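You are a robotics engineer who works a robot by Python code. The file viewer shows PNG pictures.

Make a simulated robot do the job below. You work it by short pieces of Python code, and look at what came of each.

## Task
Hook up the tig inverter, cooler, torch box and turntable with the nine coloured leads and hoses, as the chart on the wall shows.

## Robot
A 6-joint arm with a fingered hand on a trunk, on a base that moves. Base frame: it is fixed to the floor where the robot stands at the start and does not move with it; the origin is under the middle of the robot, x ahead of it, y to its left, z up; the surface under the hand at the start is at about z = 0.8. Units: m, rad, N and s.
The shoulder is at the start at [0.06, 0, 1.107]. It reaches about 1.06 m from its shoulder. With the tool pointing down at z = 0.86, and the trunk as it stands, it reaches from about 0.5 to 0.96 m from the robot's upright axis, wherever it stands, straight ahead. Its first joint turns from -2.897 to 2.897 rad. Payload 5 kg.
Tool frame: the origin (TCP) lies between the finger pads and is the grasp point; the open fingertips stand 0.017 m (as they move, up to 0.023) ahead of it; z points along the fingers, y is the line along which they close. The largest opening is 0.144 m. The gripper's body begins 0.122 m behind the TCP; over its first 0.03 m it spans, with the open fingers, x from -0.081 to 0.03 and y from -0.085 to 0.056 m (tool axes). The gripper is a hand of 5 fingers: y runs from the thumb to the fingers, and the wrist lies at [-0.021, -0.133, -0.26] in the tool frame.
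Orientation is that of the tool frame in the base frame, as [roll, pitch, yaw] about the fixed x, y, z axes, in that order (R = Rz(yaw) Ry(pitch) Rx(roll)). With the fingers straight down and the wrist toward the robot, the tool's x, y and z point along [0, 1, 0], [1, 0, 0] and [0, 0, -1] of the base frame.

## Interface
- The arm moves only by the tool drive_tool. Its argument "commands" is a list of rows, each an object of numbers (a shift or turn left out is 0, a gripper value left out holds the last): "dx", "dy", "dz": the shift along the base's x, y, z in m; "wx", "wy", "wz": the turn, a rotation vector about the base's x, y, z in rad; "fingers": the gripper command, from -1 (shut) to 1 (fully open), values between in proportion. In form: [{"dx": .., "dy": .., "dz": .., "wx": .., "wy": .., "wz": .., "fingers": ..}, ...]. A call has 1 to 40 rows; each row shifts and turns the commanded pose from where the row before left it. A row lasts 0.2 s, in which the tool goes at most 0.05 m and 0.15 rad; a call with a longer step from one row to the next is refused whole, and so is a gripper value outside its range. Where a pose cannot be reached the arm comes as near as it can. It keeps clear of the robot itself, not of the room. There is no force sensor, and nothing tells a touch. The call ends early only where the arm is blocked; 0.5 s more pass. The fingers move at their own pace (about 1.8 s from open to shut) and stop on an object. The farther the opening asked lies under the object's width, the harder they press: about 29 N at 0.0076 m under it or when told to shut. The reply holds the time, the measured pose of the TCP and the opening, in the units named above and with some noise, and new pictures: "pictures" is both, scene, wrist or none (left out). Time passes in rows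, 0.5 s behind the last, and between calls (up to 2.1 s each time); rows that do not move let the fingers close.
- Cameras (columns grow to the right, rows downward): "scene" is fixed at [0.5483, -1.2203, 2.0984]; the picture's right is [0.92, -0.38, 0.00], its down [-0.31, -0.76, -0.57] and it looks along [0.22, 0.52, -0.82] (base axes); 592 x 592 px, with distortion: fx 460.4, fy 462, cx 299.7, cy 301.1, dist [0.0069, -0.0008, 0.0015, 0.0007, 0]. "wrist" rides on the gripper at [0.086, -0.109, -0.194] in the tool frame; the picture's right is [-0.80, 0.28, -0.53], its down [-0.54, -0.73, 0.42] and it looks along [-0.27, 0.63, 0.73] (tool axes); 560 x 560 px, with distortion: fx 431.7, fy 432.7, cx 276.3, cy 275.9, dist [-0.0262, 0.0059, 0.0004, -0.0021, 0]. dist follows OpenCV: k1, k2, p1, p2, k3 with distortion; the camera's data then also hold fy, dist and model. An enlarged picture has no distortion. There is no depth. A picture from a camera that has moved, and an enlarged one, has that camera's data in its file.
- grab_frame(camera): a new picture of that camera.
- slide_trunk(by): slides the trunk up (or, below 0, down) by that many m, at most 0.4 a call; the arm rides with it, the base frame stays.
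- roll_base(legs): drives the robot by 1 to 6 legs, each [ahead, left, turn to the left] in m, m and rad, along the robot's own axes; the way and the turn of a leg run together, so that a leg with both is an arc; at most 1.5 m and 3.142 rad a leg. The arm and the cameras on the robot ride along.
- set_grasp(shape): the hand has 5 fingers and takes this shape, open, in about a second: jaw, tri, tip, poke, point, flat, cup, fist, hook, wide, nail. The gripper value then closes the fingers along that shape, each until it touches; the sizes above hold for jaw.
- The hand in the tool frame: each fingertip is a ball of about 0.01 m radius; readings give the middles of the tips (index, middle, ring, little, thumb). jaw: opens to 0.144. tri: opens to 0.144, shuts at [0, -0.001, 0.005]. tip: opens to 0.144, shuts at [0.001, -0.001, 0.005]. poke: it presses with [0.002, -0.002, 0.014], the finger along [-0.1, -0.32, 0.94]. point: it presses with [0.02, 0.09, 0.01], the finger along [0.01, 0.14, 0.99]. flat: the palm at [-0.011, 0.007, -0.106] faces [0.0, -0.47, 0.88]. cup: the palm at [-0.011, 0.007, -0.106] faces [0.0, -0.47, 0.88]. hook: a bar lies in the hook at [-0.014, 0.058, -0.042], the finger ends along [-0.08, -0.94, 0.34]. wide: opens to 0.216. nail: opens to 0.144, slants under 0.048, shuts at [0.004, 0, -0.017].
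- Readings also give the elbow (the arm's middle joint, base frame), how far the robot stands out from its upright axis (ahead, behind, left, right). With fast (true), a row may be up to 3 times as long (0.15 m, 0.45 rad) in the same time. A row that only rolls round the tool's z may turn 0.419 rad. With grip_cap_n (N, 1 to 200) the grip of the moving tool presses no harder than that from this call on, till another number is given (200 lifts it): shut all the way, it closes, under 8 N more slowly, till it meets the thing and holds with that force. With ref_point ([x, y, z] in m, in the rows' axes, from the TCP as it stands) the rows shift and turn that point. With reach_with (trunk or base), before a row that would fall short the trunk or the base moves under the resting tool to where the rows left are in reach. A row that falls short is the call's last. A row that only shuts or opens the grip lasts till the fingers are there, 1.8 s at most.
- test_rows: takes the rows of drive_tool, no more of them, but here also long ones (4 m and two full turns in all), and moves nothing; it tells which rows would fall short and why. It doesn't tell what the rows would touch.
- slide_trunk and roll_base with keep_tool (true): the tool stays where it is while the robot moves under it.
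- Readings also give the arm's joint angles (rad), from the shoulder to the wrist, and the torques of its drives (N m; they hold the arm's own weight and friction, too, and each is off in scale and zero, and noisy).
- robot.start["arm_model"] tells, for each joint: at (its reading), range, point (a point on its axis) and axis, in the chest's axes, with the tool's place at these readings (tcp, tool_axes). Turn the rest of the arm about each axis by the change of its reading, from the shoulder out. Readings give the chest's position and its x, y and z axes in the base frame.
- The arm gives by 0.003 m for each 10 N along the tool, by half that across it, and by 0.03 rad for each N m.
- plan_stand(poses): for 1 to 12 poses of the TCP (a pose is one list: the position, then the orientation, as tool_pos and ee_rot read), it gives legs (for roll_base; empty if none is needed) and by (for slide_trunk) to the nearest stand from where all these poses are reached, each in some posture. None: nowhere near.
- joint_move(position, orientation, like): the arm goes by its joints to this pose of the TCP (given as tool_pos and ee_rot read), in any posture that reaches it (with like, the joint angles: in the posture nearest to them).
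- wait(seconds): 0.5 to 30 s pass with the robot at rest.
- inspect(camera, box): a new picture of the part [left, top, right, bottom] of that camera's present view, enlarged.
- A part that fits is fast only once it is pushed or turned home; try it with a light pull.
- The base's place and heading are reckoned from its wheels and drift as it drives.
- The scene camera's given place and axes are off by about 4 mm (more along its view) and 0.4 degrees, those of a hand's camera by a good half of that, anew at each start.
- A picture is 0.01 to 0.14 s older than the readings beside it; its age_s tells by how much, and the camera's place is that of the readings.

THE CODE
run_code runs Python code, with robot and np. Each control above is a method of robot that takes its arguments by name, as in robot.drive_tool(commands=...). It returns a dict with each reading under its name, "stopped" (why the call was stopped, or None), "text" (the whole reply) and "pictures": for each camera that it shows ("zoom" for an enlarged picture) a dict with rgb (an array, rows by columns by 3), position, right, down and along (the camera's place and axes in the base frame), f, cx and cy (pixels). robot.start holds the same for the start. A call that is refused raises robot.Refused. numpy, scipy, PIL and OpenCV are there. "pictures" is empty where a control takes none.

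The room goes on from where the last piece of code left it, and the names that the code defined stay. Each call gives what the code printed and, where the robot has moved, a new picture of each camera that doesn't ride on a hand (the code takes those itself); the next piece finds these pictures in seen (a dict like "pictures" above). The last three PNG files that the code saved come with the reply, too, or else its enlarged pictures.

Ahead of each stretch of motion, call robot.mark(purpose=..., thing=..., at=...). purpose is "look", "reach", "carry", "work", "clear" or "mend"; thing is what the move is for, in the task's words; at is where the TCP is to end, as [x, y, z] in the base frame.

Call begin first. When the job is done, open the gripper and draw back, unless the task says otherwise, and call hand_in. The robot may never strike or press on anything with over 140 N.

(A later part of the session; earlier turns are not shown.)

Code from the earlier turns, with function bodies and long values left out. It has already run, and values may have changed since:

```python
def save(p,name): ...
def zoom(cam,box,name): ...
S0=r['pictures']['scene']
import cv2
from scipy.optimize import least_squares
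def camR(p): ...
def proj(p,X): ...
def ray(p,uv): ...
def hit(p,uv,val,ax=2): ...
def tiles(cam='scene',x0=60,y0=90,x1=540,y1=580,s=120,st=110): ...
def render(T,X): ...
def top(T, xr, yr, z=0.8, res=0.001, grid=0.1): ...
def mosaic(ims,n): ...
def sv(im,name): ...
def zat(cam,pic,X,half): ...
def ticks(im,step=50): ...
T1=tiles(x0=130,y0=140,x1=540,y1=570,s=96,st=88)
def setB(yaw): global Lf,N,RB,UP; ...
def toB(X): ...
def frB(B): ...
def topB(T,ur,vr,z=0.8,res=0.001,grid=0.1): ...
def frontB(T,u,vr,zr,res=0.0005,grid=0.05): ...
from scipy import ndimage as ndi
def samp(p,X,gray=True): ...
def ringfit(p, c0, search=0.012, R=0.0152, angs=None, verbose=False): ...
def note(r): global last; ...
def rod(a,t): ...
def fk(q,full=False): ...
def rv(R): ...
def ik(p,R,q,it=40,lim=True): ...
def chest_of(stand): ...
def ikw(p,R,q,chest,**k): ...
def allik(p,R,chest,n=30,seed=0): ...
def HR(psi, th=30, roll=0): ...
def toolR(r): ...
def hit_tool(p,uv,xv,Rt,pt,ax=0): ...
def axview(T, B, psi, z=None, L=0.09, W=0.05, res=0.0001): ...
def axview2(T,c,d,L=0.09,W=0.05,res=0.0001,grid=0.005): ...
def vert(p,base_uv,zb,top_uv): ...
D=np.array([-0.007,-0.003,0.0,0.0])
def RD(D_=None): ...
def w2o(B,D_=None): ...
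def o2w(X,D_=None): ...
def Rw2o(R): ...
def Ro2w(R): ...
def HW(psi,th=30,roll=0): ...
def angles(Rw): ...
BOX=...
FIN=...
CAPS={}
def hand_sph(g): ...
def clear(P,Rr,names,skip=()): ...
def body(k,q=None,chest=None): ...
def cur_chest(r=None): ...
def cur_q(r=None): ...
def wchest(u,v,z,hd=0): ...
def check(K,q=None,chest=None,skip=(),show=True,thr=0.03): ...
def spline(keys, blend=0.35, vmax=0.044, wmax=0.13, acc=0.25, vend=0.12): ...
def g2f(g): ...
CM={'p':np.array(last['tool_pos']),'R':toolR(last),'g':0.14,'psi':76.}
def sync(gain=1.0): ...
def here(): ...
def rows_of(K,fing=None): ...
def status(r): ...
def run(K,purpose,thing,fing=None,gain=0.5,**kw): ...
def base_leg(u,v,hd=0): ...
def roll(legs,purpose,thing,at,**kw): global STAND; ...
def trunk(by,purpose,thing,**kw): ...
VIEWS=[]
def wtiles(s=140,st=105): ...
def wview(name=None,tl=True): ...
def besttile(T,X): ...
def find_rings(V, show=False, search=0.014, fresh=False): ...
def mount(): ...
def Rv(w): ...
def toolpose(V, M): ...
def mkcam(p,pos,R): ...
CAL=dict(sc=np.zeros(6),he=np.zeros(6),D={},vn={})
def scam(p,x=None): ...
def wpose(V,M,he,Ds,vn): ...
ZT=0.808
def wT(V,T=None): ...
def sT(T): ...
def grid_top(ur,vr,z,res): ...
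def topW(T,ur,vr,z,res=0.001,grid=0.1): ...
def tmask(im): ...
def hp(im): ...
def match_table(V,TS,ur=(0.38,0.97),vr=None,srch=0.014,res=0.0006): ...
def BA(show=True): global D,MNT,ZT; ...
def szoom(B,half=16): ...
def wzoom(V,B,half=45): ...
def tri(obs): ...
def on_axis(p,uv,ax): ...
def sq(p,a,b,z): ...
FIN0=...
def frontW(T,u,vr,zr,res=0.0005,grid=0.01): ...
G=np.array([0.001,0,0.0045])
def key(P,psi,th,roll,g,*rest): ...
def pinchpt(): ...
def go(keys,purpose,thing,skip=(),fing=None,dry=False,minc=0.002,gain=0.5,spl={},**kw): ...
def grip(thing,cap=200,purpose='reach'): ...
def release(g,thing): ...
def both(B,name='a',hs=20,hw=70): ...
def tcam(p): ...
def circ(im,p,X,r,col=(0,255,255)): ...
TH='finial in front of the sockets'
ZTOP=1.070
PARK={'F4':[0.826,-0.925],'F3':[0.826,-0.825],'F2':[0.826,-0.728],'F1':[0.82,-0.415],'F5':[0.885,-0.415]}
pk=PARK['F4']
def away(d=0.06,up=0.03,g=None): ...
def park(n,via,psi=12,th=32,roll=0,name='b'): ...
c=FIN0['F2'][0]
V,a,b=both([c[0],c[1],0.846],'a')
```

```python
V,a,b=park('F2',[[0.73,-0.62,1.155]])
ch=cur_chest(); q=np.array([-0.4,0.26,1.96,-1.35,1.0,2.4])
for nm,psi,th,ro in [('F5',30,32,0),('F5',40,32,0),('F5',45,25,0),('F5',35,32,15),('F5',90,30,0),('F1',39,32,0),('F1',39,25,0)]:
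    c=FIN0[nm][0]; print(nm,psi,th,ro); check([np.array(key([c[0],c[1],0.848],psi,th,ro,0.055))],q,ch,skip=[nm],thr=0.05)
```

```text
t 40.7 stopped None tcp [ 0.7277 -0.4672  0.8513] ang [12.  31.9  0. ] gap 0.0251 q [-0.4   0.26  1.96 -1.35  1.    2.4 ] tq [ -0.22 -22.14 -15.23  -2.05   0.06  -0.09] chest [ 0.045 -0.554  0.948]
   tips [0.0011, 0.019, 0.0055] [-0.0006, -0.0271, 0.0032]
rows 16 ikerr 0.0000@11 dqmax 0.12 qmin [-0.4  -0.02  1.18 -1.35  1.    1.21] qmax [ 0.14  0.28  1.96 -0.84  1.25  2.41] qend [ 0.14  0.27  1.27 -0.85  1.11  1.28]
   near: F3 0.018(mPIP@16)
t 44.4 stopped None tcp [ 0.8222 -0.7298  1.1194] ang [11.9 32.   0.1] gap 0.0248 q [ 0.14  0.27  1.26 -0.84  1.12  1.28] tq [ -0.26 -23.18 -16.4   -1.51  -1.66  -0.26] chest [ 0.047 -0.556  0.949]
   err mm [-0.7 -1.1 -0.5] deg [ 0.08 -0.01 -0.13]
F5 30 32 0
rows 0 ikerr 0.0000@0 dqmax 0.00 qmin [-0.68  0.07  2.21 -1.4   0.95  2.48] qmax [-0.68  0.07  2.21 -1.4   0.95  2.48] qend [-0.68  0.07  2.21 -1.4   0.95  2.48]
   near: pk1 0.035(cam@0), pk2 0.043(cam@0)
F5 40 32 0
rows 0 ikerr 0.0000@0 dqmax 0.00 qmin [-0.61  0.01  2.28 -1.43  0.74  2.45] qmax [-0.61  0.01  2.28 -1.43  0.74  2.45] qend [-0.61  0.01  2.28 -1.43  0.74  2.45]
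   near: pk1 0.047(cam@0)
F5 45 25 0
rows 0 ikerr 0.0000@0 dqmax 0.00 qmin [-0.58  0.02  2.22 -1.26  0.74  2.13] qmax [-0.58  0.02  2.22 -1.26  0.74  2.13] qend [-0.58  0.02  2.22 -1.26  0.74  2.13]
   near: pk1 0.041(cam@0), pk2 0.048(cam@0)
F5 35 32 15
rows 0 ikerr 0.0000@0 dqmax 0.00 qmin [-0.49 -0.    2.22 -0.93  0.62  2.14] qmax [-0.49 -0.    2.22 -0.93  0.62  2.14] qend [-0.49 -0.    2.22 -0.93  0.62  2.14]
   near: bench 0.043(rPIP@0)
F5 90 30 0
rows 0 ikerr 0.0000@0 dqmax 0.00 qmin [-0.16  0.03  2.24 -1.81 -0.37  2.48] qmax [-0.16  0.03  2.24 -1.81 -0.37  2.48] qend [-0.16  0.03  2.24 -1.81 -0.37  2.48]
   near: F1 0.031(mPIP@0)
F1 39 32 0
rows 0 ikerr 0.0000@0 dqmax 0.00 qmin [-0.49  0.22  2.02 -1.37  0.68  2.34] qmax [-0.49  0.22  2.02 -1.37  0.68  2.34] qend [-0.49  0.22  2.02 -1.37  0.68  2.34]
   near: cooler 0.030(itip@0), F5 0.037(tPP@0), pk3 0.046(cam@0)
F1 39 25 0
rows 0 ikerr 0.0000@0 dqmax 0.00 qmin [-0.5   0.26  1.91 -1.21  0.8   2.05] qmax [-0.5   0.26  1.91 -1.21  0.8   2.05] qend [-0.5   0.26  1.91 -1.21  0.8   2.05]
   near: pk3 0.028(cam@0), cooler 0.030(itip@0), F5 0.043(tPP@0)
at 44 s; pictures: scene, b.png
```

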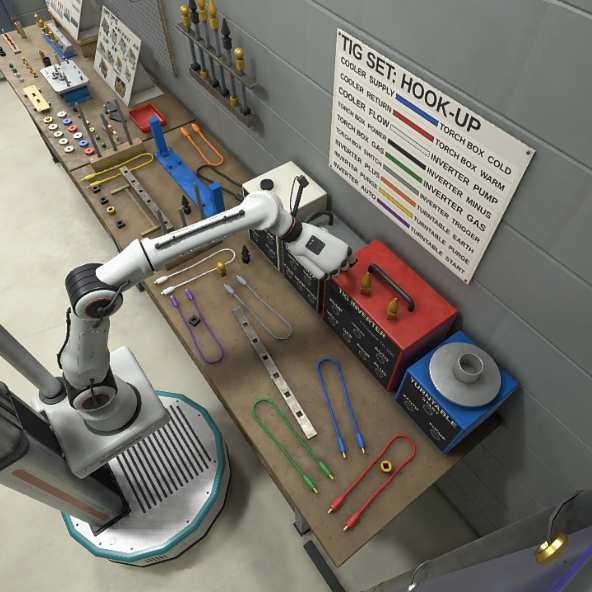

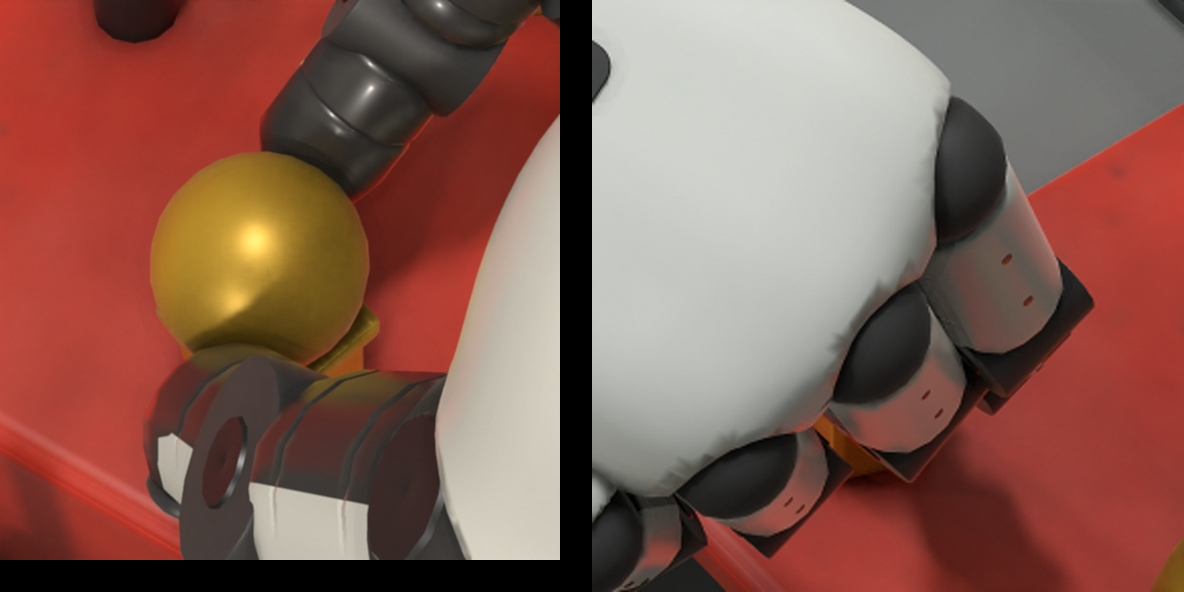

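```python
release(0.055,TH)
V,a,b=both([0.826,-0.728,1.11],'b')
```

```text
t 45.9 stopped None tcp [ 0.8225 -0.7298  1.1196] ang [12.  31.9  0.2] gap 0.0566 q [ 0.14  0.27  1.27 -0.84  1.12  1.28] tq [ -0.14 -25.63 -18.51  -1.78  -2.15  -0.1 ] chest [ 0.047 -0.556  0.948]
at 46 s; pictures: scene, b.png
```

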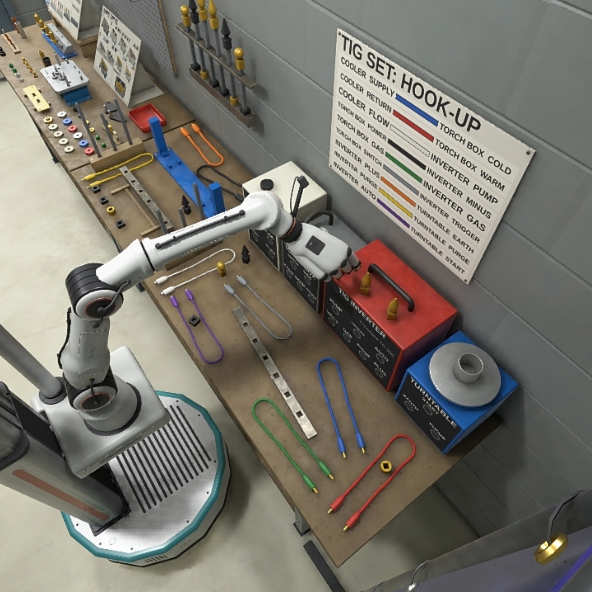

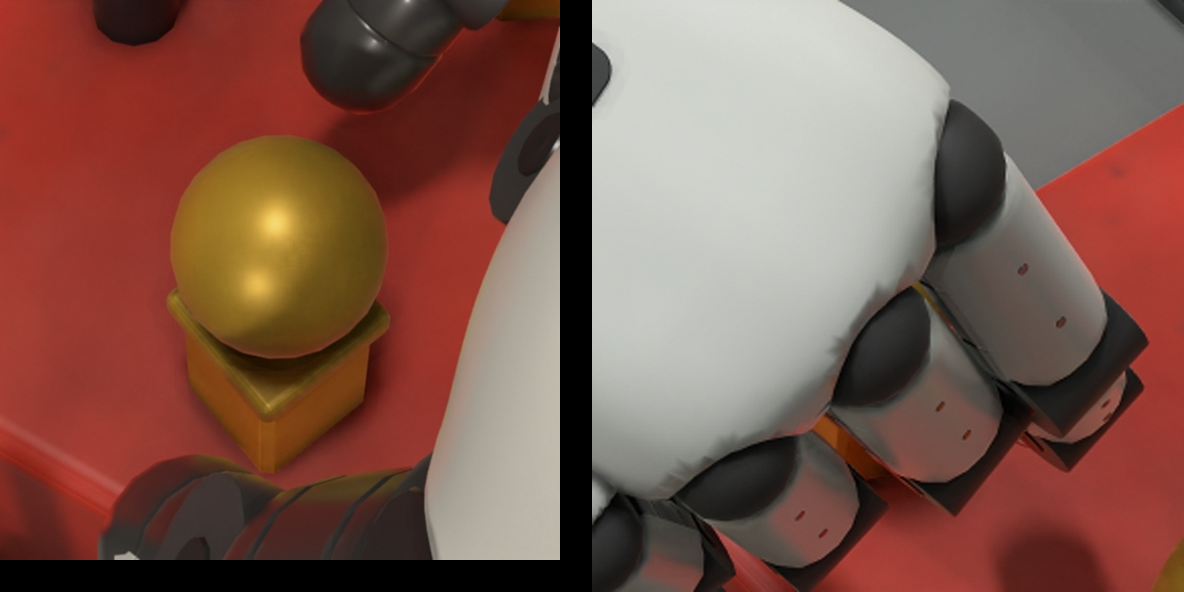

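```python
PARK['F5']=[0.89,-0.405]; PARK['F1']=[0.82,-0.41]
c=FIN0['F5'][0]
go([away(0.07,0.02),key([0.63,-0.46,1.0],32,32,0,0.055),key([c[0]-0.012,c[1]-0.012,0.885],40,32,0,0.055),key([c[0]+0.0005,c[1],0.8478],40,32,0,0.055,0.015)],'reach',TH,skip=['F5'])
V,a,b=both([c[0],c[1],0.846],'a'); print(find_rings(V,fresh=True).keys(),pinchpt())
```

```text
rows 18 ikerr 0.0000@0 dqmax 0.13 qmin [-0.61 -0.27  1.28 -1.43  0.74  1.27] qmax [ 0.17  0.27  2.29 -0.81  1.11  2.45] qend [-0.61  0.01  2.28 -1.43  0.74  2.45]
   near: F2 0.012(ttip@0), F3 0.018(mPIP@0), torch 0.023(ttip@0)
t 50.0 stopped None tcp [ 0.6194 -0.344   0.8514] ang [39.8 31.9  0.1] gap 0.0567 q [-0.61  0.01  2.28 -1.42  0.74  2.44] tq [ -0.15 -16.73 -14.56  -1.65   0.26  -0.1 ] chest [ 0.045 -0.556  0.947]
   err mm [-1.2  0.   0.3] deg [ 0.    0.12 -0.23]
dict_keys(['c_supply', 'c_return', 'c_flow', 't_cold', 't_warm', 't_power', 't_switch', 'i_minus', 'i_gas']) [ 0.6225 -0.342   0.848 ]
at 50 s; pictures: scene, a.png
```

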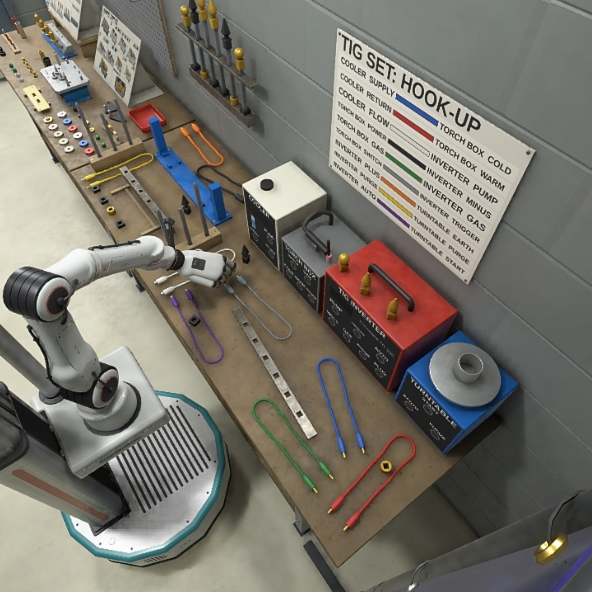

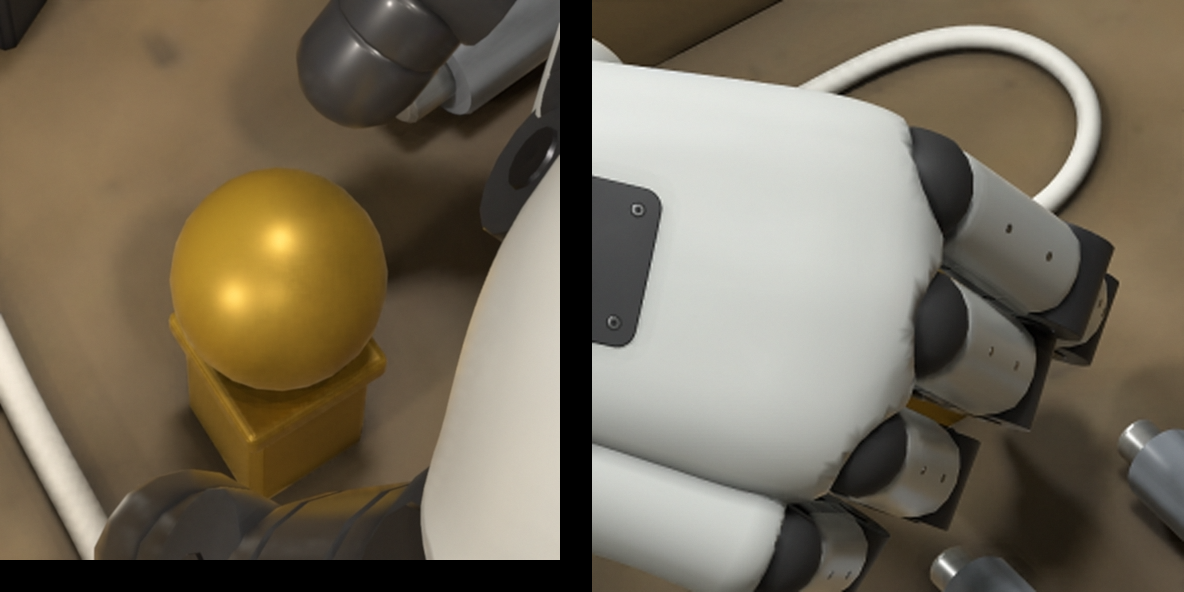

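```python
k=here(); pk=PARK['F5']
K=spline([k,key([0.62,-0.342,0.93],40,32,0,0.03),key([0.72,-0.40,1.16],40,32,0,0.03),key([pk[0],pk[1],1.15],40,32,0,0.03),key([pk[0],pk[1],1.116],40,32,0,0.03)]); Q,E,b=check(K,skip=['F5'])
if E.max()<1e-3 and min(x[0] for x in b.values())>0.008: V,a,b=park('F5',[[0.72,-0.40,1.16]],psi=40)
pz=szoom([0.7215,-0.3413,0.845],14); sv(np.clip(pz['rgb'].astype(float)*2,0,255).astype(np.uint8),'c')
```

```text
rows 15 ikerr 0.0000@13 dqmax 0.17 qmin [-0.61 -0.14  0.9  -1.42  0.74  1.06] qmax [-0.26  0.48  2.28 -0.77  1.23  2.44] qend [-0.26  0.46  1.   -0.77  1.14  1.13]
   near: torch 0.016(lPIP@15)
t 51.9 stopped None tcp [ 0.6193 -0.3441  0.8513] ang [39.8 31.9  0.1] gap 0.0223 q [-0.61  0.01  2.28 -1.42  0.74  2.44] tq [  0.14 -16.54 -15.3   -1.64   0.16  -0.09] chest [ 0.045 -0.556  0.947]
   tips [0.0011, 0.0192, 0.0069] [-0.0001, -0.0272, 0.0044]
rows 16 ikerr 0.0000@10 dqmax 0.17 qmin [-0.61 -0.14  0.89 -1.42  0.74  1.06] qmax [-0.26  0.48  2.28 -0.77  1.24  2.44] qend [-0.26  0.46  1.   -0.77  1.14  1.13]
   near: torch 0.016(lPIP@16)
t 55.5 stopped None tcp [ 0.8883 -0.408   1.1207] ang [40.2 32.2 -0. ] gap 0.0212 q [-0.26  0.45  1.01 -0.76  1.13  1.14] tq [ -0.2  -26.9  -16.96  -1.4   -1.83  -0.16] chest [ 0.045 -0.556  0.947]
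   err mm [ 0.8 -0.9  1.2] deg [ 0.11 -0.17  0.16]
at 55 s; pictures: scene, b.png, c.png
```

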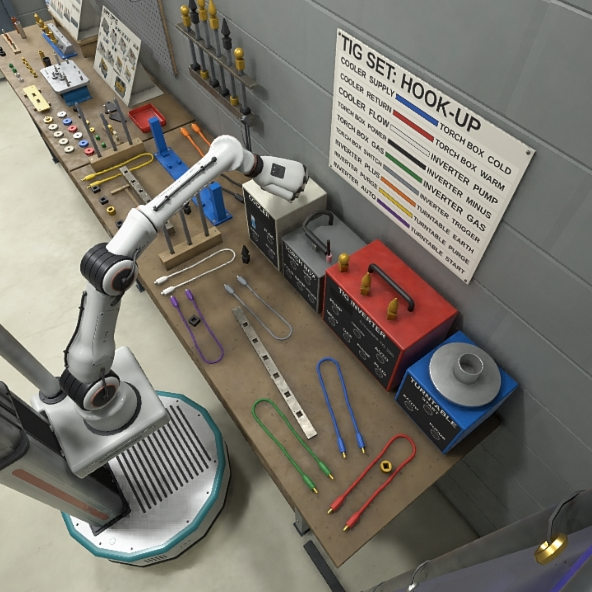

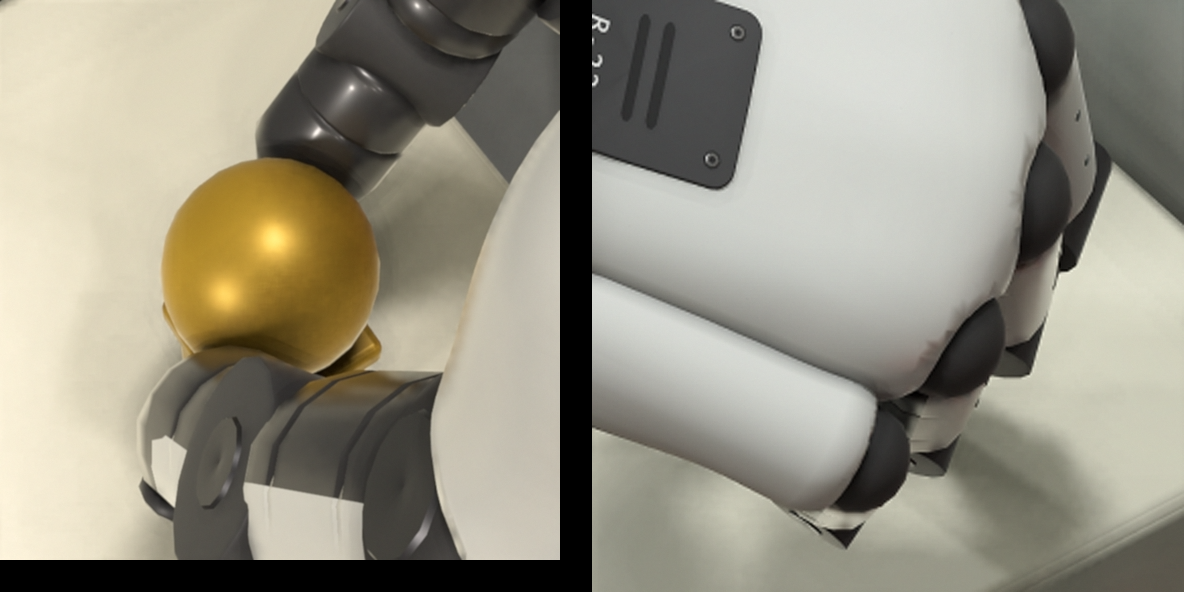

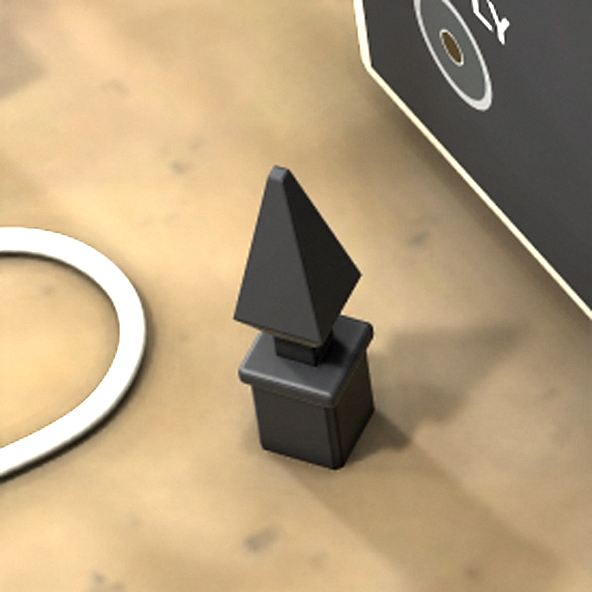

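```python
release(0.055,TH)
print(sq(pz,(261,451),(341,469),ZT), sq(pz,(234,320),(319,345),0.847), hit(pz,(278,172),0.891), (hit(pz,(234,320),0.847)+hit(pz,(361,275),0.847))/2)
c=FIN0['F1'][0]
go([away(0.06,0.02),key([0.72,-0.45,1.12],38,32,0,0.05),key([c[0]-0.03,c[1]-0.03,0.93],36,32,0,0.048),key([c[0]-0.008,c[1]-0.006,0.875],36,32,0,0.046),key([c[0],c[1],0.853],36,32,0,0.046,0.015)],'reach',TH,skip=['F1'])
V,a,b=both([c[0],c[1],0.85],'a'); print(find_rings(V,fresh=True).keys(),pinchpt())
```

```text
t 57.2 stopped None tcp [ 0.8893 -0.4074  1.1174] ang [40.2 32.1 -0. ] gap 0.0576 q [-0.26  0.46  1.01 -0.76  1.13  1.14] tq [ -0.06 -29.03 -17.95  -1.53  -2.27  -0.16] chest [ 0.046 -0.556  0.946]
(array([ 0.7209, -0.3413,  0.8014]), np.float64(0.0194), np.float64(38.0)) (array([ 0.721 , -0.3413,  0.847 ]), np.float64(0.0209), np.float64(33.0)) [ 0.7209 -0.3425  0.891 ] [ 0.7216 -0.3412  0.847 ]
rows 15 ikerr 0.0000@5 dqmax 0.16 qmin [-0.51 -0.08  1.   -1.35  0.75  1.12] qmax [-0.22  0.46  2.03 -0.73  1.14  2.32] qend [-0.51  0.23  1.99 -1.35  0.75  2.32]
   near: F5 0.012(ttip@0), torch 0.014(itip@4)
t 60.6 stopped None tcp [ 0.7172 -0.3415  0.8543] ang [36.4 32.  -0.1] gap 0.0476 q [-0.51  0.23  2.   -1.36  0.74  2.33] tq [ -0.15 -22.32 -15.86  -1.85  -0.1   -0.05] chest [ 0.045 -0.556  0.946]
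   err mm [-1.6  1.7 -2. ] deg [-0.05 -0.07  0.35]
dict_keys(['c_supply', 'c_return', 'c_flow', 't_warm', 't_power', 't_switch', 't_gas']) [ 0.7207 -0.3404  0.852 ]
at 61 s; pictures: scene, a.png
```

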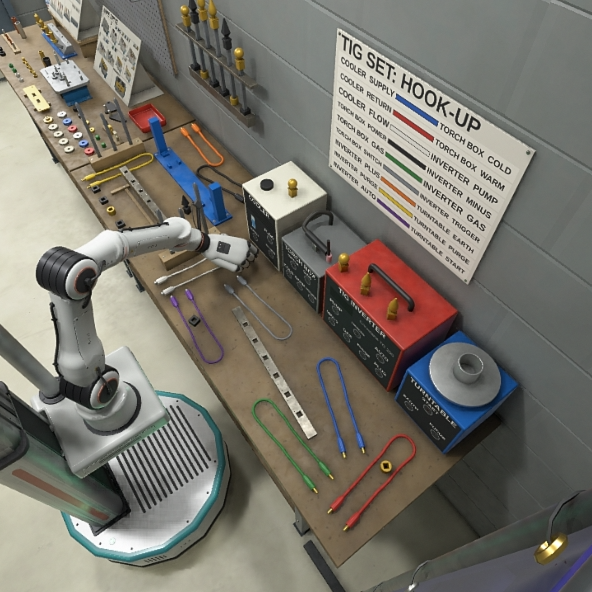

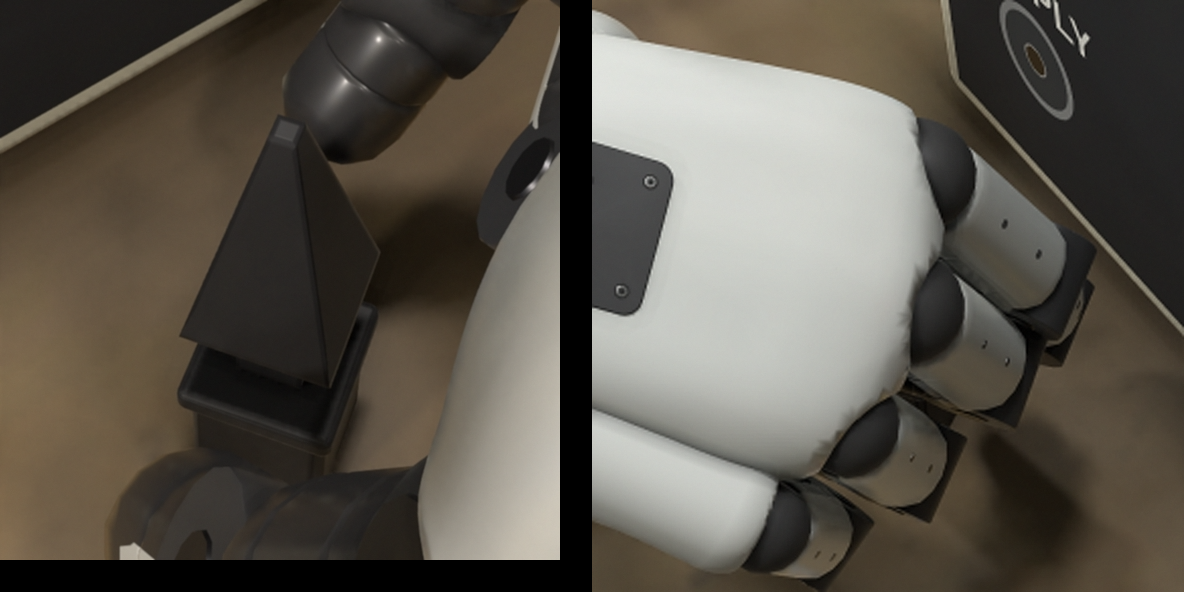

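```python
ZTOP=1.0705
V,a,b=park('F1',[[0.72,-0.40,1.16]],psi=36)
```

```text
t 62.1 stopped None tcp [ 0.717  -0.3417  0.8545] ang [36.4 32.  -0.1] gap 0.0158 q [-0.51  0.23  2.   -1.36  0.74  2.33] tq [ -0.49 -21.88 -15.42  -1.76  -0.04  -0.07] chest [ 0.045 -0.556  0.946]
   tips [0.002, 0.0141, 0.0055] [0.0001, -0.0233, 0.0043]
rows 14 ikerr 0.0000@0 dqmax 0.15 qmin [-0.52 -0.01  1.22 -1.35  0.75  1.24] qmax [-0.31  0.25  1.99 -0.87  1.22  2.33] qend [-0.31  0.25  1.29 -0.87  1.13  1.3 ]
   near: torch 0.029(mPIP@14)
t 65.2 stopped None tcp [ 0.8191 -0.412   1.1242] ang [35.8 32.  -0.2] gap 0.0134 q [-0.31  0.24  1.29 -0.87  1.13  1.31] tq [ -0.31 -23.59 -16.73  -1.67  -1.85  -0.17] chest [ 0.045 -0.556  0.947]
   err mm [ 1.7 -0.1  0.1] deg [-0.16 -0.15 -0.2 ]
at 65 s; pictures: scene, b.png
```

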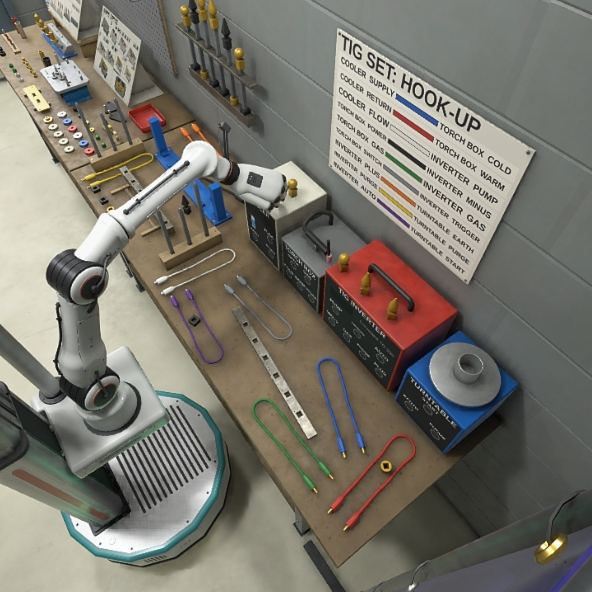

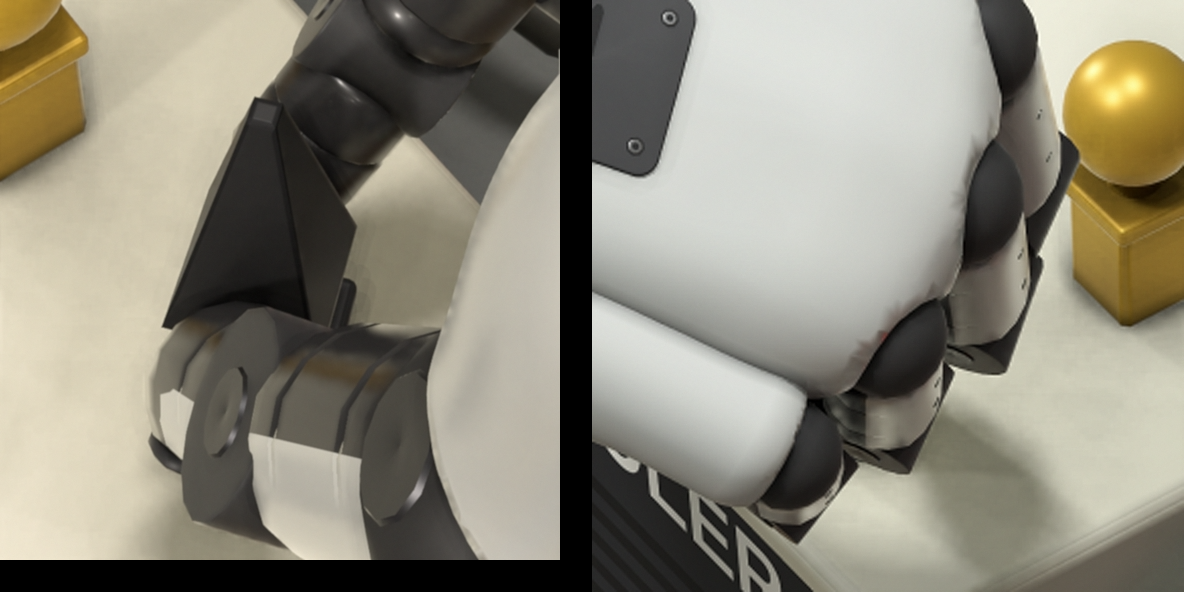

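```python
release(0.046,TH)
for k in PARK: FIN[k][:3]=[PARK[k][0],PARK[k][1],ZTOP]
s=BA()
PL={'hose':dict(rb=0.00825,Lb=0.029,Lt=0.011,rt=0.0058,rp=0.00335,Lp=0.0157),'sig':dict(rb=0.0096,Lb=0.028,Lt=0.0105,rt=0.0048,rp=0.00525,Lp=0.0096),'pow':dict(rb=0.012,Lb=0.040,Lt=0.0105,rt=0.0068,rp=0.0044,Lp=0.0175)}
KIND={'blue':'hose','red':'hose','green':'hose','yellow':'hose','grey':'sig','white':'sig','purple':'sig','orange':'pow','black':'pow'}
def axis_of(psi,pit): return np.array([np.cos(pit)*np.cos(psi),np.cos(pit)*np.sin(psi),np.sin(pit)])
def outline(m,F,a,o,parts='bptf',front=None):
    # points of the outline and their outward normals
    w=o-F; m_=w-a*np.dot(w,a); dist=np.linalg.norm(m_); m_/=dist; n=np.cross(a,m_); P=[];Nn=[]
    def side(s,r,slope=0):
        sa=r/dist
        for sg in (1,-1):
            e=sg*n*np.sqrt(1-sa*sa)+m_*sa; P.append(F+a*s+r*e); Nn.append(e-slope*a)
    ca=np.dot(w,a)/dist
    if 'b' in parts:
        for s in np.linspace(-m['Lb']+0.001,-0.001,14): side(s,m['rb'])
        for t in (0.25,0.5,0.75): side(-m['Lb']-t*m['Lt'],m['rb']+t*(m['rt']-m['rb']),(m['rb']-m['rt'])/m['Lt'])
    if 'p' in parts:
        for t in np.linspace(0.35,0.85,8): side(t*m['Lp'],m['rp'])
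    sg=-1 if (ca>0 if front is None else front) else 1
    if 'f' in parts:
        for t in np.radians([-72,-62,-52,-42,42,52,62,72]):
            e=sg*m_*np.cos(t)+n*np.sin(t); P.append(F+(m['rb']-0.0002)*e); Nn.append(a)
    if 't' in parts:
        for t in np.radians([-40,-25,-10,10,25,40]):
            e=sg*m_*np.cos(t)+n*np.sin(t); P.append(F+a*m['Lp']+(m['rp']-0.0009)*e); Nn.append(a)
    return np.array(P),np.array(Nn)
def lab(p):
    if 'lab' not in p:
        f=np.asarray(p['rgb']).astype(np.float32); l=np.log(f+12); y=l.mean(2); p['lab']=cv2.GaussianBlur(np.dstack([0.7*y,2*(l[...,0]-l[...,1]),2*(l[...,1]-l[...,2])]),(0,0),0.8)
    return p['lab']
def sampc(L,uv):
    sh=uv.shape[:-1]; uv=uv.reshape(-1,2); return np.stack([ndi.map_coordinates(L[...,c],[uv[:,1],uv[:,0]],order=1,mode='nearest') for c in range(3)],-1).reshape(sh+(3,))
def visible(P,o,occ):
    if occ is None: return np.ones(len(P),bool)
    d=P-o; Ln=np.linalg.norm(d,axis=1); d=d/Ln[:,None]; t=d@(occ[:,:3]-o).T; per=np.sqrt(np.maximum(((occ[:,:3]-o)**2).sum(1)[None]-t*t,0))
    return ~((per<occ[:,3][None]+0.001)&(t<Ln[:,None]+0.002)).any(1)
def hand_occ(pw,Rw,tips=None,g=None):
    names,S=hand_sph(g if g is not None else last['finger_gap']); S=S.copy(); tips=tips or last['fingertips']
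    di=np.array(tips[0])-S[0,:3]; dt=np.array(tips[4])-S[5,:3]; S[0,:3]+=di; S[1,:3]+=0.7*di; S[5,:3]+=dt; S[6,:3]+=0.7*dt
    ex=[(S[i]+S[i+1])/2 for i in (0,1,2,5,6,7)]; S=np.vstack([S[:-1],ex]); S[:,:3]=S[:,:3]@Rw.T+pw; return S
def fitplug(kind,pics,F0,psi0,pit0=0,flat=True,srch=0.008,occ=None,name='a',prior=None,parts='bptf',asr=12,show=True):
    m=PL[kind]; x=np.r_[F0,np.radians(psi0),np.radians(pit0)].astype(float)
    def pts(x,p,front=None): return outline(m,x[:3],axis_of(x[3],x[4]),p['position'],parts,front)
    def norm2(p,P,Nn):
        uv=proj(p,P); d=P-p['position']; d/=np.linalg.norm(d,axis=1)[:,None]; Np=Nn-d*(Nn*d).sum(1)[:,None]; Np/=np.linalg.norm(Np,axis=1)[:,None]; return uv,(proj(p,P+1e-4*Np)-uv)/1e-4
    if srch:
        best=(-1,None); p=pics[0]; L=lab(p); st=max(0.0005,srch/12); g=np.arange(-srch,srch+1e-9,st)
        if flat: e1,e2=np.array([1,0,0.]),np.array([0,1,0.])
        else:
            e1=axis_of(x[3],x[4]); e2=np.cross(e1,p['position']-x[:3]); e2/=np.linalg.norm(e2)
        off=(g[:,None,None]*e1+g[None,:,None]*e2).reshape(-1,3)
        for dps in np.radians(np.arange(-asr,asr+0.1,3)):
            for dpt in ([0] if flat else np.radians(np.arange(-asr,asr+0.1,4))):
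                y=x+[0,0,0,dps,dpt]; P,Nn=pts(y,p); k=visible(P,p['position'],occ); P,Nn=P[k],Nn[k]; _,n2=norm2(p,P,Nn); uv=proj(p,P[None]+off[:,None])
                sc=np.minimum(np.linalg.norm(sampc(L,uv+n2*st*0.9)-sampc(L,uv-n2*st*0.9),axis=-1),0.7).sum(1)/max(len(P),40); i=sc.argmax()
                if sc[i]>best[0]: best=(sc[i],y+np.r_[off[i],0,0])
        x=best[1]
    x0=x.copy()
    for w in ([0.003] if len(pics)>1 and not flat else [])+[0.0014,0.0009,0.0006]:
        obs=[]
        for p in pics:
            fr=np.dot(p['position']-x[:3],axis_of(x[3],x[4]))>0; P,Nn=pts(x,p,fr); uv,n2=norm2(p,P,Nn); t=np.arange(-w,w+1e-9,0.00005); dd=max(0.00015,1.6/np.linalg.norm(n2,axis=1).mean()); L=lab(p)
            U=uv[:,None]+t[None,:,None]*n2[:,None]; gr=np.linalg.norm(sampc(L,U+dd*n2[:,None])-sampc(L,U-dd*n2[:,None]),axis=-1); i=(gr*(1-0.4*(t/w)**2)).argmax(1); gm=gr[np.arange(len(P)),i]
            h=p['rgb'].shape[0]; ok=visible(P,p['position'],occ)&(gm>0.07)&(i>0)&(i<len(t)-1)&(uv.min(1)>3)&(uv.max(1)<h-3)
            far=np.linalg.norm(p['position']-x[:3])
            obs.append((p,fr,ok,U[np.arange(len(P)),i],n2,np.minimum(gm/0.4,1)**0.5/(0.00015 if far<0.7 else 0.00025)))
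        def res(y):
            out=[]
            for p,fr,ok,E,n2,wt in obs:
                out.append((((proj(p,pts(y,p,fr)[0])-E)*n2).sum(1)/(n2*n2).sum(1)*wt)[ok])
            return np.concatenate(out)
        def full(y):
            r=res(y); r=np.sign(r)*np.sqrt(2*np.log1p(r*r/2))
            pr=[(y[2]-F0[2])/0.0002,(y[4]-np.radians(pit0))/0.003] if flat else list((y-x0)/[0.01,0.01,0.01,0.3,0.3])
            return np.r_[r,pr,prior(y) if prior else []]
        s=least_squares(full,x,x_scale=[0.001]*3+[0.03]*2); x=s.x
    sd=np.sqrt(np.diag(np.linalg.pinv(s.jac.T@s.jac))); ims=[]
    for p,fr,ok,E,n2,wt in obs:
        im=np.array(p['rgb']); 
        if im.mean()<70: im=np.clip(im.astype(float)*1.6,0,255).astype(np.uint8)
        for (u,v),k in zip(proj(p,pts(x,p,fr)[0]),ok): cv2.circle(im,(int(round(u)),int(round(v))),2 if k else 1,(0,255,255) if k else (255,0,255),-1)
        ims.append(im)
    if name: sv(mosaic(ims,len(ims)),name)
    r=res(x)
    if show: print('plug face',x[:3].round(4),'psi %.1f pitch %.1f'%tuple(np.degrees(x[3:])),'n',[int(o[2].sum()) for o in obs],'inl %.2f'%np.mean(np.abs(r)<2),'sd mm',(sd[:3]*1000).round(2),np.degrees(sd[3:]).round(1))
    fitplug.ims=ims
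    return x[:3],np.degrees(x[3]),np.degrees(x[4])
def scene_top(ur=(0.36,0.82),vr=(-1.3,-0.15),name='a',z=None,res=0.001):
    z=ZT+0.006 if z is None else z
    uv=proj(scam(S0),np.array([[a,b,z] for a in ur for b in vr])); x0,y0=np.maximum(uv.min(0)-3,0).astype(int); x1,y1=np.minimum(uv.max(0)+3,591).astype(int)
    s=130; T=[]; Xg=grid_top(ur,vr,z,0.01).reshape(-1,3); ug=proj(scam(S0),Xg)
    for y in range(y0,y1,s-8):
        for x in range(x0,x1,s-8):
            x_,y_=min(x,592-s),min(y,592-s)
            if ((ug[:,0]>x_-4)&(ug[:,0]<x_+s+4)&(ug[:,1]>y_-4)&(ug[:,1]<y_+s+4)).any(): T.append(robot.inspect(camera='scene',box=[int(x_),int(y_),int(x_+s),int(y_+s)])['pictures']['zoom'])
    im=topW(sT(T),ur,vr,z,res=res); 
    if name: sv(im,name)
    return T
scene_top(name='c')
GREY=[]
for F0,ps,nm in [([0.658,-0.387,ZT+0.0096],95,'a'),([0.603,-0.393,ZT+0.0096],95,'b')]:
    p=besttile(sT(T1),np.array(F0))[0]
    GREY.append(fitplug('sig',[szoom(F0,13)],F0,ps,name=None)); sv(fitplug.ims[0],nm)
```

```text
t 66.9 stopped None tcp [ 0.8192 -0.4107  1.1231] ang [35.8 31.9 -0.1] gap 0.0484 q [-0.31  0.25  1.29 -0.87  1.13  1.31] tq [ -0.14 -25.43 -18.4   -1.89  -2.11  -0.1 ] chest [ 0.045 -0.556  0.946]
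rms 0.43 views 9 scene [ 13.4   8.4 -10.2   0.4   2.7   0.4] 
he [ 1.2  1.7  0.4  1.7 -3.4  0.5] +- [0.8 0.9 1.5 0.9 0.7 1.4] D [-10.6  -2.5   0.   -1.3] rows 0.86 0.9349 ZT 0.8004 +- 0.0017 span 0.8837
plug face [ 0.6577 -0.3967  0.81  ] psi 95.8 pitch 0.1 n [62] inl 1.00 sd mm [0.09 0.17 0.2 ] [0.2 0.2]
plug face [ 0.6029 -0.4024  0.81  ] psi 95.9 pitch 0.1 n [61] inl 1.00 sd mm [0.08 0.17 0.2 ] [0.2 0.2]
at 67 s; pictures: scene, c.png, a.png, b.png
```

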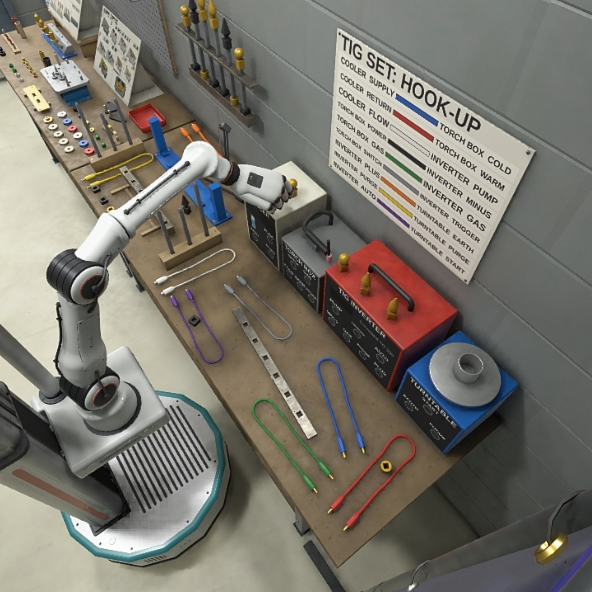

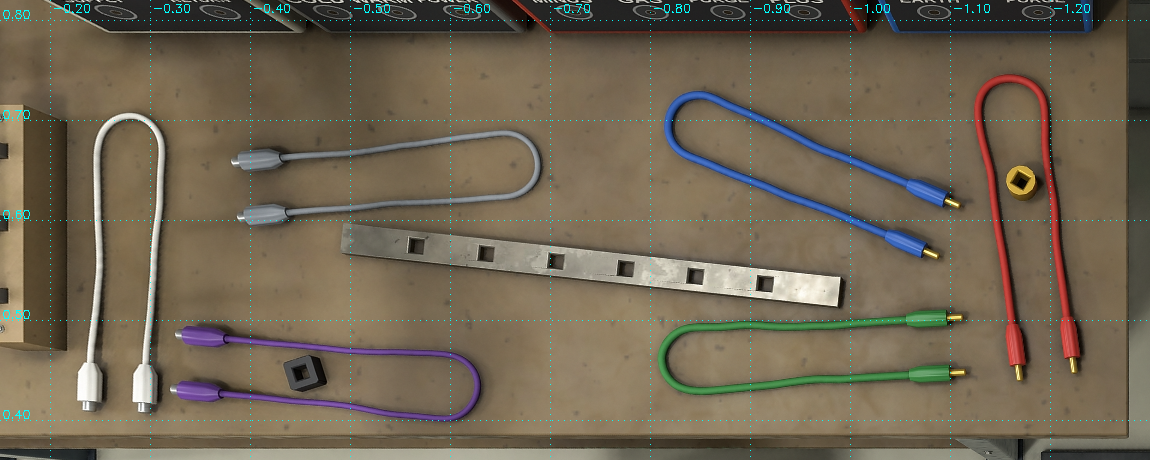

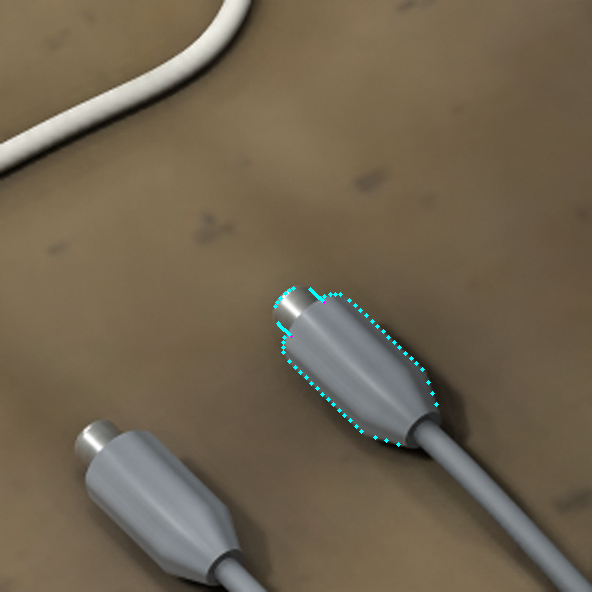

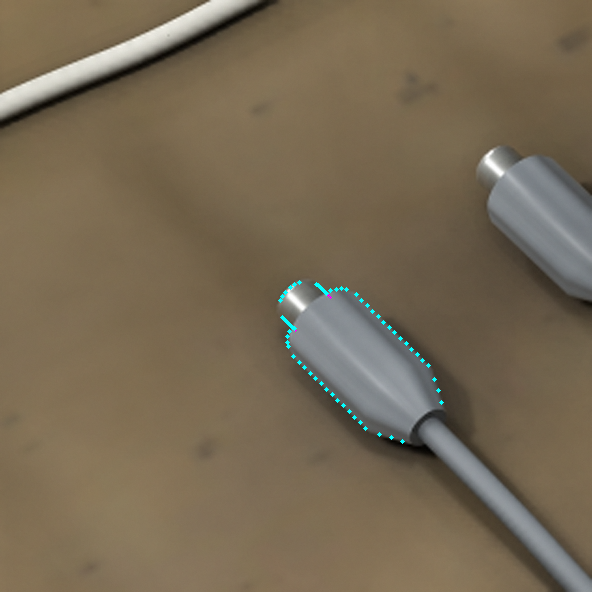

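```python
BOX['bench'][5]=ZT; BOX['bench'][0]=0.384
BOX['flat']=[0.515,0.595,-0.99,-0.49,0.79,0.811]
CAPS['collar']=([0.446,-0.455,0.8],[0.446,-0.455,0.806],0.021); CAPS['gcollar']=([0.638,-1.171,0.8],[0.638,-1.171,0.81],0.016)
del BOX['flat']; CAPS['flat']=([0.582,-0.505,0.797],[0.529,-0.975,0.797],0.016)
PD={'hose':0.018,'sig':0.018,'pow':0.023}
def pinch_of(kind,F,psi,pit=0):
    P=np.array(F)-PD[kind]*axis_of(np.radians(psi),np.radians(pit)); P[2]=max(P[2],ZT+0.0112); return P
F,ps,_=GREY[0]; P=pinch_of('sig',F,ps); print(P)
keysA=[away(0.07,0.02),key([0.66,-0.45,1.05],80,30,0,0.04),key(P+[0,-0.012,0.06],ps,30,0,0.036)]
K=spline([here()]+keysA+[key(P,ps,30,0,0.036,0.015)]); Q,E,b=check(K); print(Q[::2].round(2))
g=0.02
K2=spline([K[-1],key(P+[0,-0.03,0.1],ps,30,0,g),key([0.66,-0.62,1.08],90,30,0,g),key([0.59,-0.50,1.36],80,45,0,g),key([0.52,-0.55,1.46],75,50,0,g),key([0.44,-0.68,1.45],70,50,0,g)]); Q2,E,b=check(K2,Q[-1])
K3=spline([K2[-1],key([0.44,-0.69,1.38],70,50,0,g),key([0.45,-0.78,1.29],70,45,0,g),key([0.52,-0.79,1.22],70,40,0,g),key([0.52,-0.55,0.99],85,30,0,g),key([0.52,-0.37,0.85],90,30,0,g),key([0.52,-0.36,0.812],90,30,0,g)]); Q3,E,b=check(K3,Q2[-1])
```

```text
[ 0.6595 -0.4146  0.8116]
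rows 18 ikerr 0.0000@10 dqmax 0.30 qmin [-0.31 -0.14  1.29 -0.87  0.61 -1.22] qmax [0.07 0.25 2.12 1.15 1.14 1.31] qend [ 0.05  0.21  2.12  1.15  0.61 -1.22]
   near: F1 0.007(ttip@0), bench 0.020(iDIP@18), torch 0.029(itip@2)
[[-0.31  0.25  1.29 -0.87  1.14  1.31]
 [-0.29  0.15  1.39 -0.86  1.12  1.29]
 [-0.2  -0.03  1.61 -0.63  0.94  1.08]
 [-0.1  -0.11  1.76 -0.24  0.78  0.63]
 [ 0.   -0.14  1.88  0.18  0.76  0.05]
 [ 0.06 -0.07  1.99  0.54  0.74 -0.48]
 [ 0.07  0.05  2.05  0.8   0.7  -0.85]
 [ 0.07  0.12  2.08  0.93  0.68 -1.02]
 [ 0.06  0.17  2.1   1.04  0.64 -1.12]
 [ 0.05  0.21  2.12  1.15  0.61 -1.22]]
rows 24 ikerr 0.0000@19 dqmax 0.15 qmin [ 0.05 -0.12  0.86  0.18  0.61 -1.22] qmax [ 1.12  0.21  2.12  1.15  2.48 -0.3 ] qend [ 1.12 -0.02  0.86  0.18  2.48 -0.78]
   near: bench 0.020(iDIP@0)
rows 23 ikerr 0.0000@18 dqmax 0.21 qmin [-0.16 -0.42  0.86  0.18  0.35 -1.21] qmax [ 1.17 -0.02  2.56  1.49  2.48 -0.75] qend [-0.16 -0.18  2.56  1.49  0.35 -1.21]
   near: bench 0.020(iDIP@23)
at 67 s; pictures: none, as the robot has not moved
```

```python
TH='grey lead'
go(keysA+[key(P,ps,30,0,0.036,0.012)],'reach',TH)
def wplug(kind,F,ps,pit=0,flat=True,name='a',srch=0.006,scene=False,**kw):
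    V=wview(tl=False); i=len(VIEWS)-1; pw,Rw,_,_=wpose(V,MNT,CAL['he'],D,np.zeros(6)); c=np.array(F)-0.008*axis_of(np.radians(ps),np.radians(pit))
    dist=np.linalg.norm(c-pw-Rw@MNT[0]); pics=[wzoom(V,c,int(max(40,432*(0.04 if kind!='pow' else 0.047)/dist)))]
    if scene: pics.append(szoom(c,14))
    F2,ps2,pit2=fitplug(kind,pics,F,ps,pit,flat=flat,srch=srch,occ=hand_occ(pw,Rw),name=name,**kw)
    Ft=Rw.T@(F2-pw); at=Rw.T@axis_of(np.radians(ps2),np.radians(pit2)); print('   in tool: face',Ft.round(4),'axis',at.round(3),'pinch pt',(Ft-at*np.dot(Ft-G,at)-G).round(4),'along',np.dot(Ft-G,at).round(4),'tool',pw.round(4))
    return F2,ps2,pit2,Ft,at
out=wplug('sig',F,ps); print(last['fingertips'][0],last['fingertips'][4])
```

```text
rows 19 ikerr 0.0000@10 dqmax 0.30 qmin [-0.31 -0.14  1.29 -0.87  0.61 -1.22] qmax [0.07 0.25 2.12 1.15 1.14 1.31] qend [ 0.05  0.21  2.12  1.15  0.61 -1.22]
   near: F1 0.007(ttip@0), bench 0.020(iDIP@19), torch 0.029(itip@2)
t 71.2 stopped None tcp [ 0.66   -0.4193  0.818 ] ang [95.3 30.1  0.6] gap 0.0373 q [ 0.05  0.21  2.11  1.12  0.62 -1.19] tq [ -0.9  -17.6  -12.11   0.5    0.14  -0.25] chest [ 0.045 -0.554  0.948]
   err mm [ 0.1 -1.6  3. ] deg [ 0.08  0.59 -0.46]
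plug face [ 0.6566 -0.3975  0.8102] psi 96.1 pitch 0.0 n [58] inl 0.98 sd mm [0.1  0.07 0.19] [0.2 0.2]
   in tool: face [ 0.0148 -0.001   0.0176] axis [ 0.864 -0.013  0.503] pinch pt [-0.0022 -0.0008  0.0038] along 0.0185 tool [ 0.6598 -0.4188  0.818 ]
[-0.0001, 0.028, 0.0061] [0.0011, -0.0304, 0.0039]
at 71 s; pictures: scene, a.png
```

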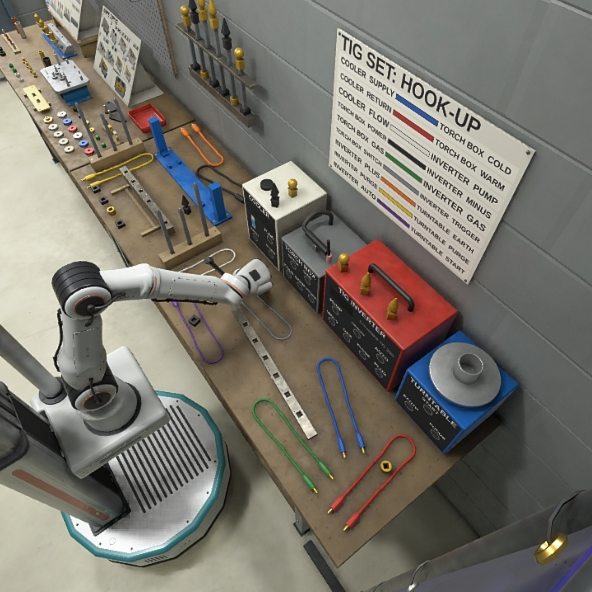

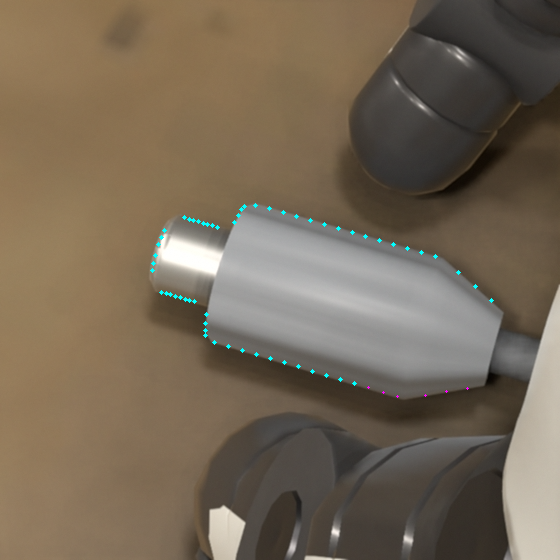

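```python
print(last['fingertips']); 
a=robot.inspect(camera='wrist',box=[130,280,410,560])['pictures']['zoom']; b=szoom([0.66,-0.44,0.83],35)
sv(mosaic([a['rgb'],b['rgb']],2),'a'); sv(VIEWS[-1]['w']['rgb'],'b')
```

```text
[[-0.0001, 0.028, 0.0061], [-0.0137, -0.0043, -0.0677], [-0.0349, -0.0102, -0.0789], [-0.0511, -0.0124, -0.0877], [0.0011, -0.0304, 0.0039]]
at 71 s; pictures: a.png, b.png
```

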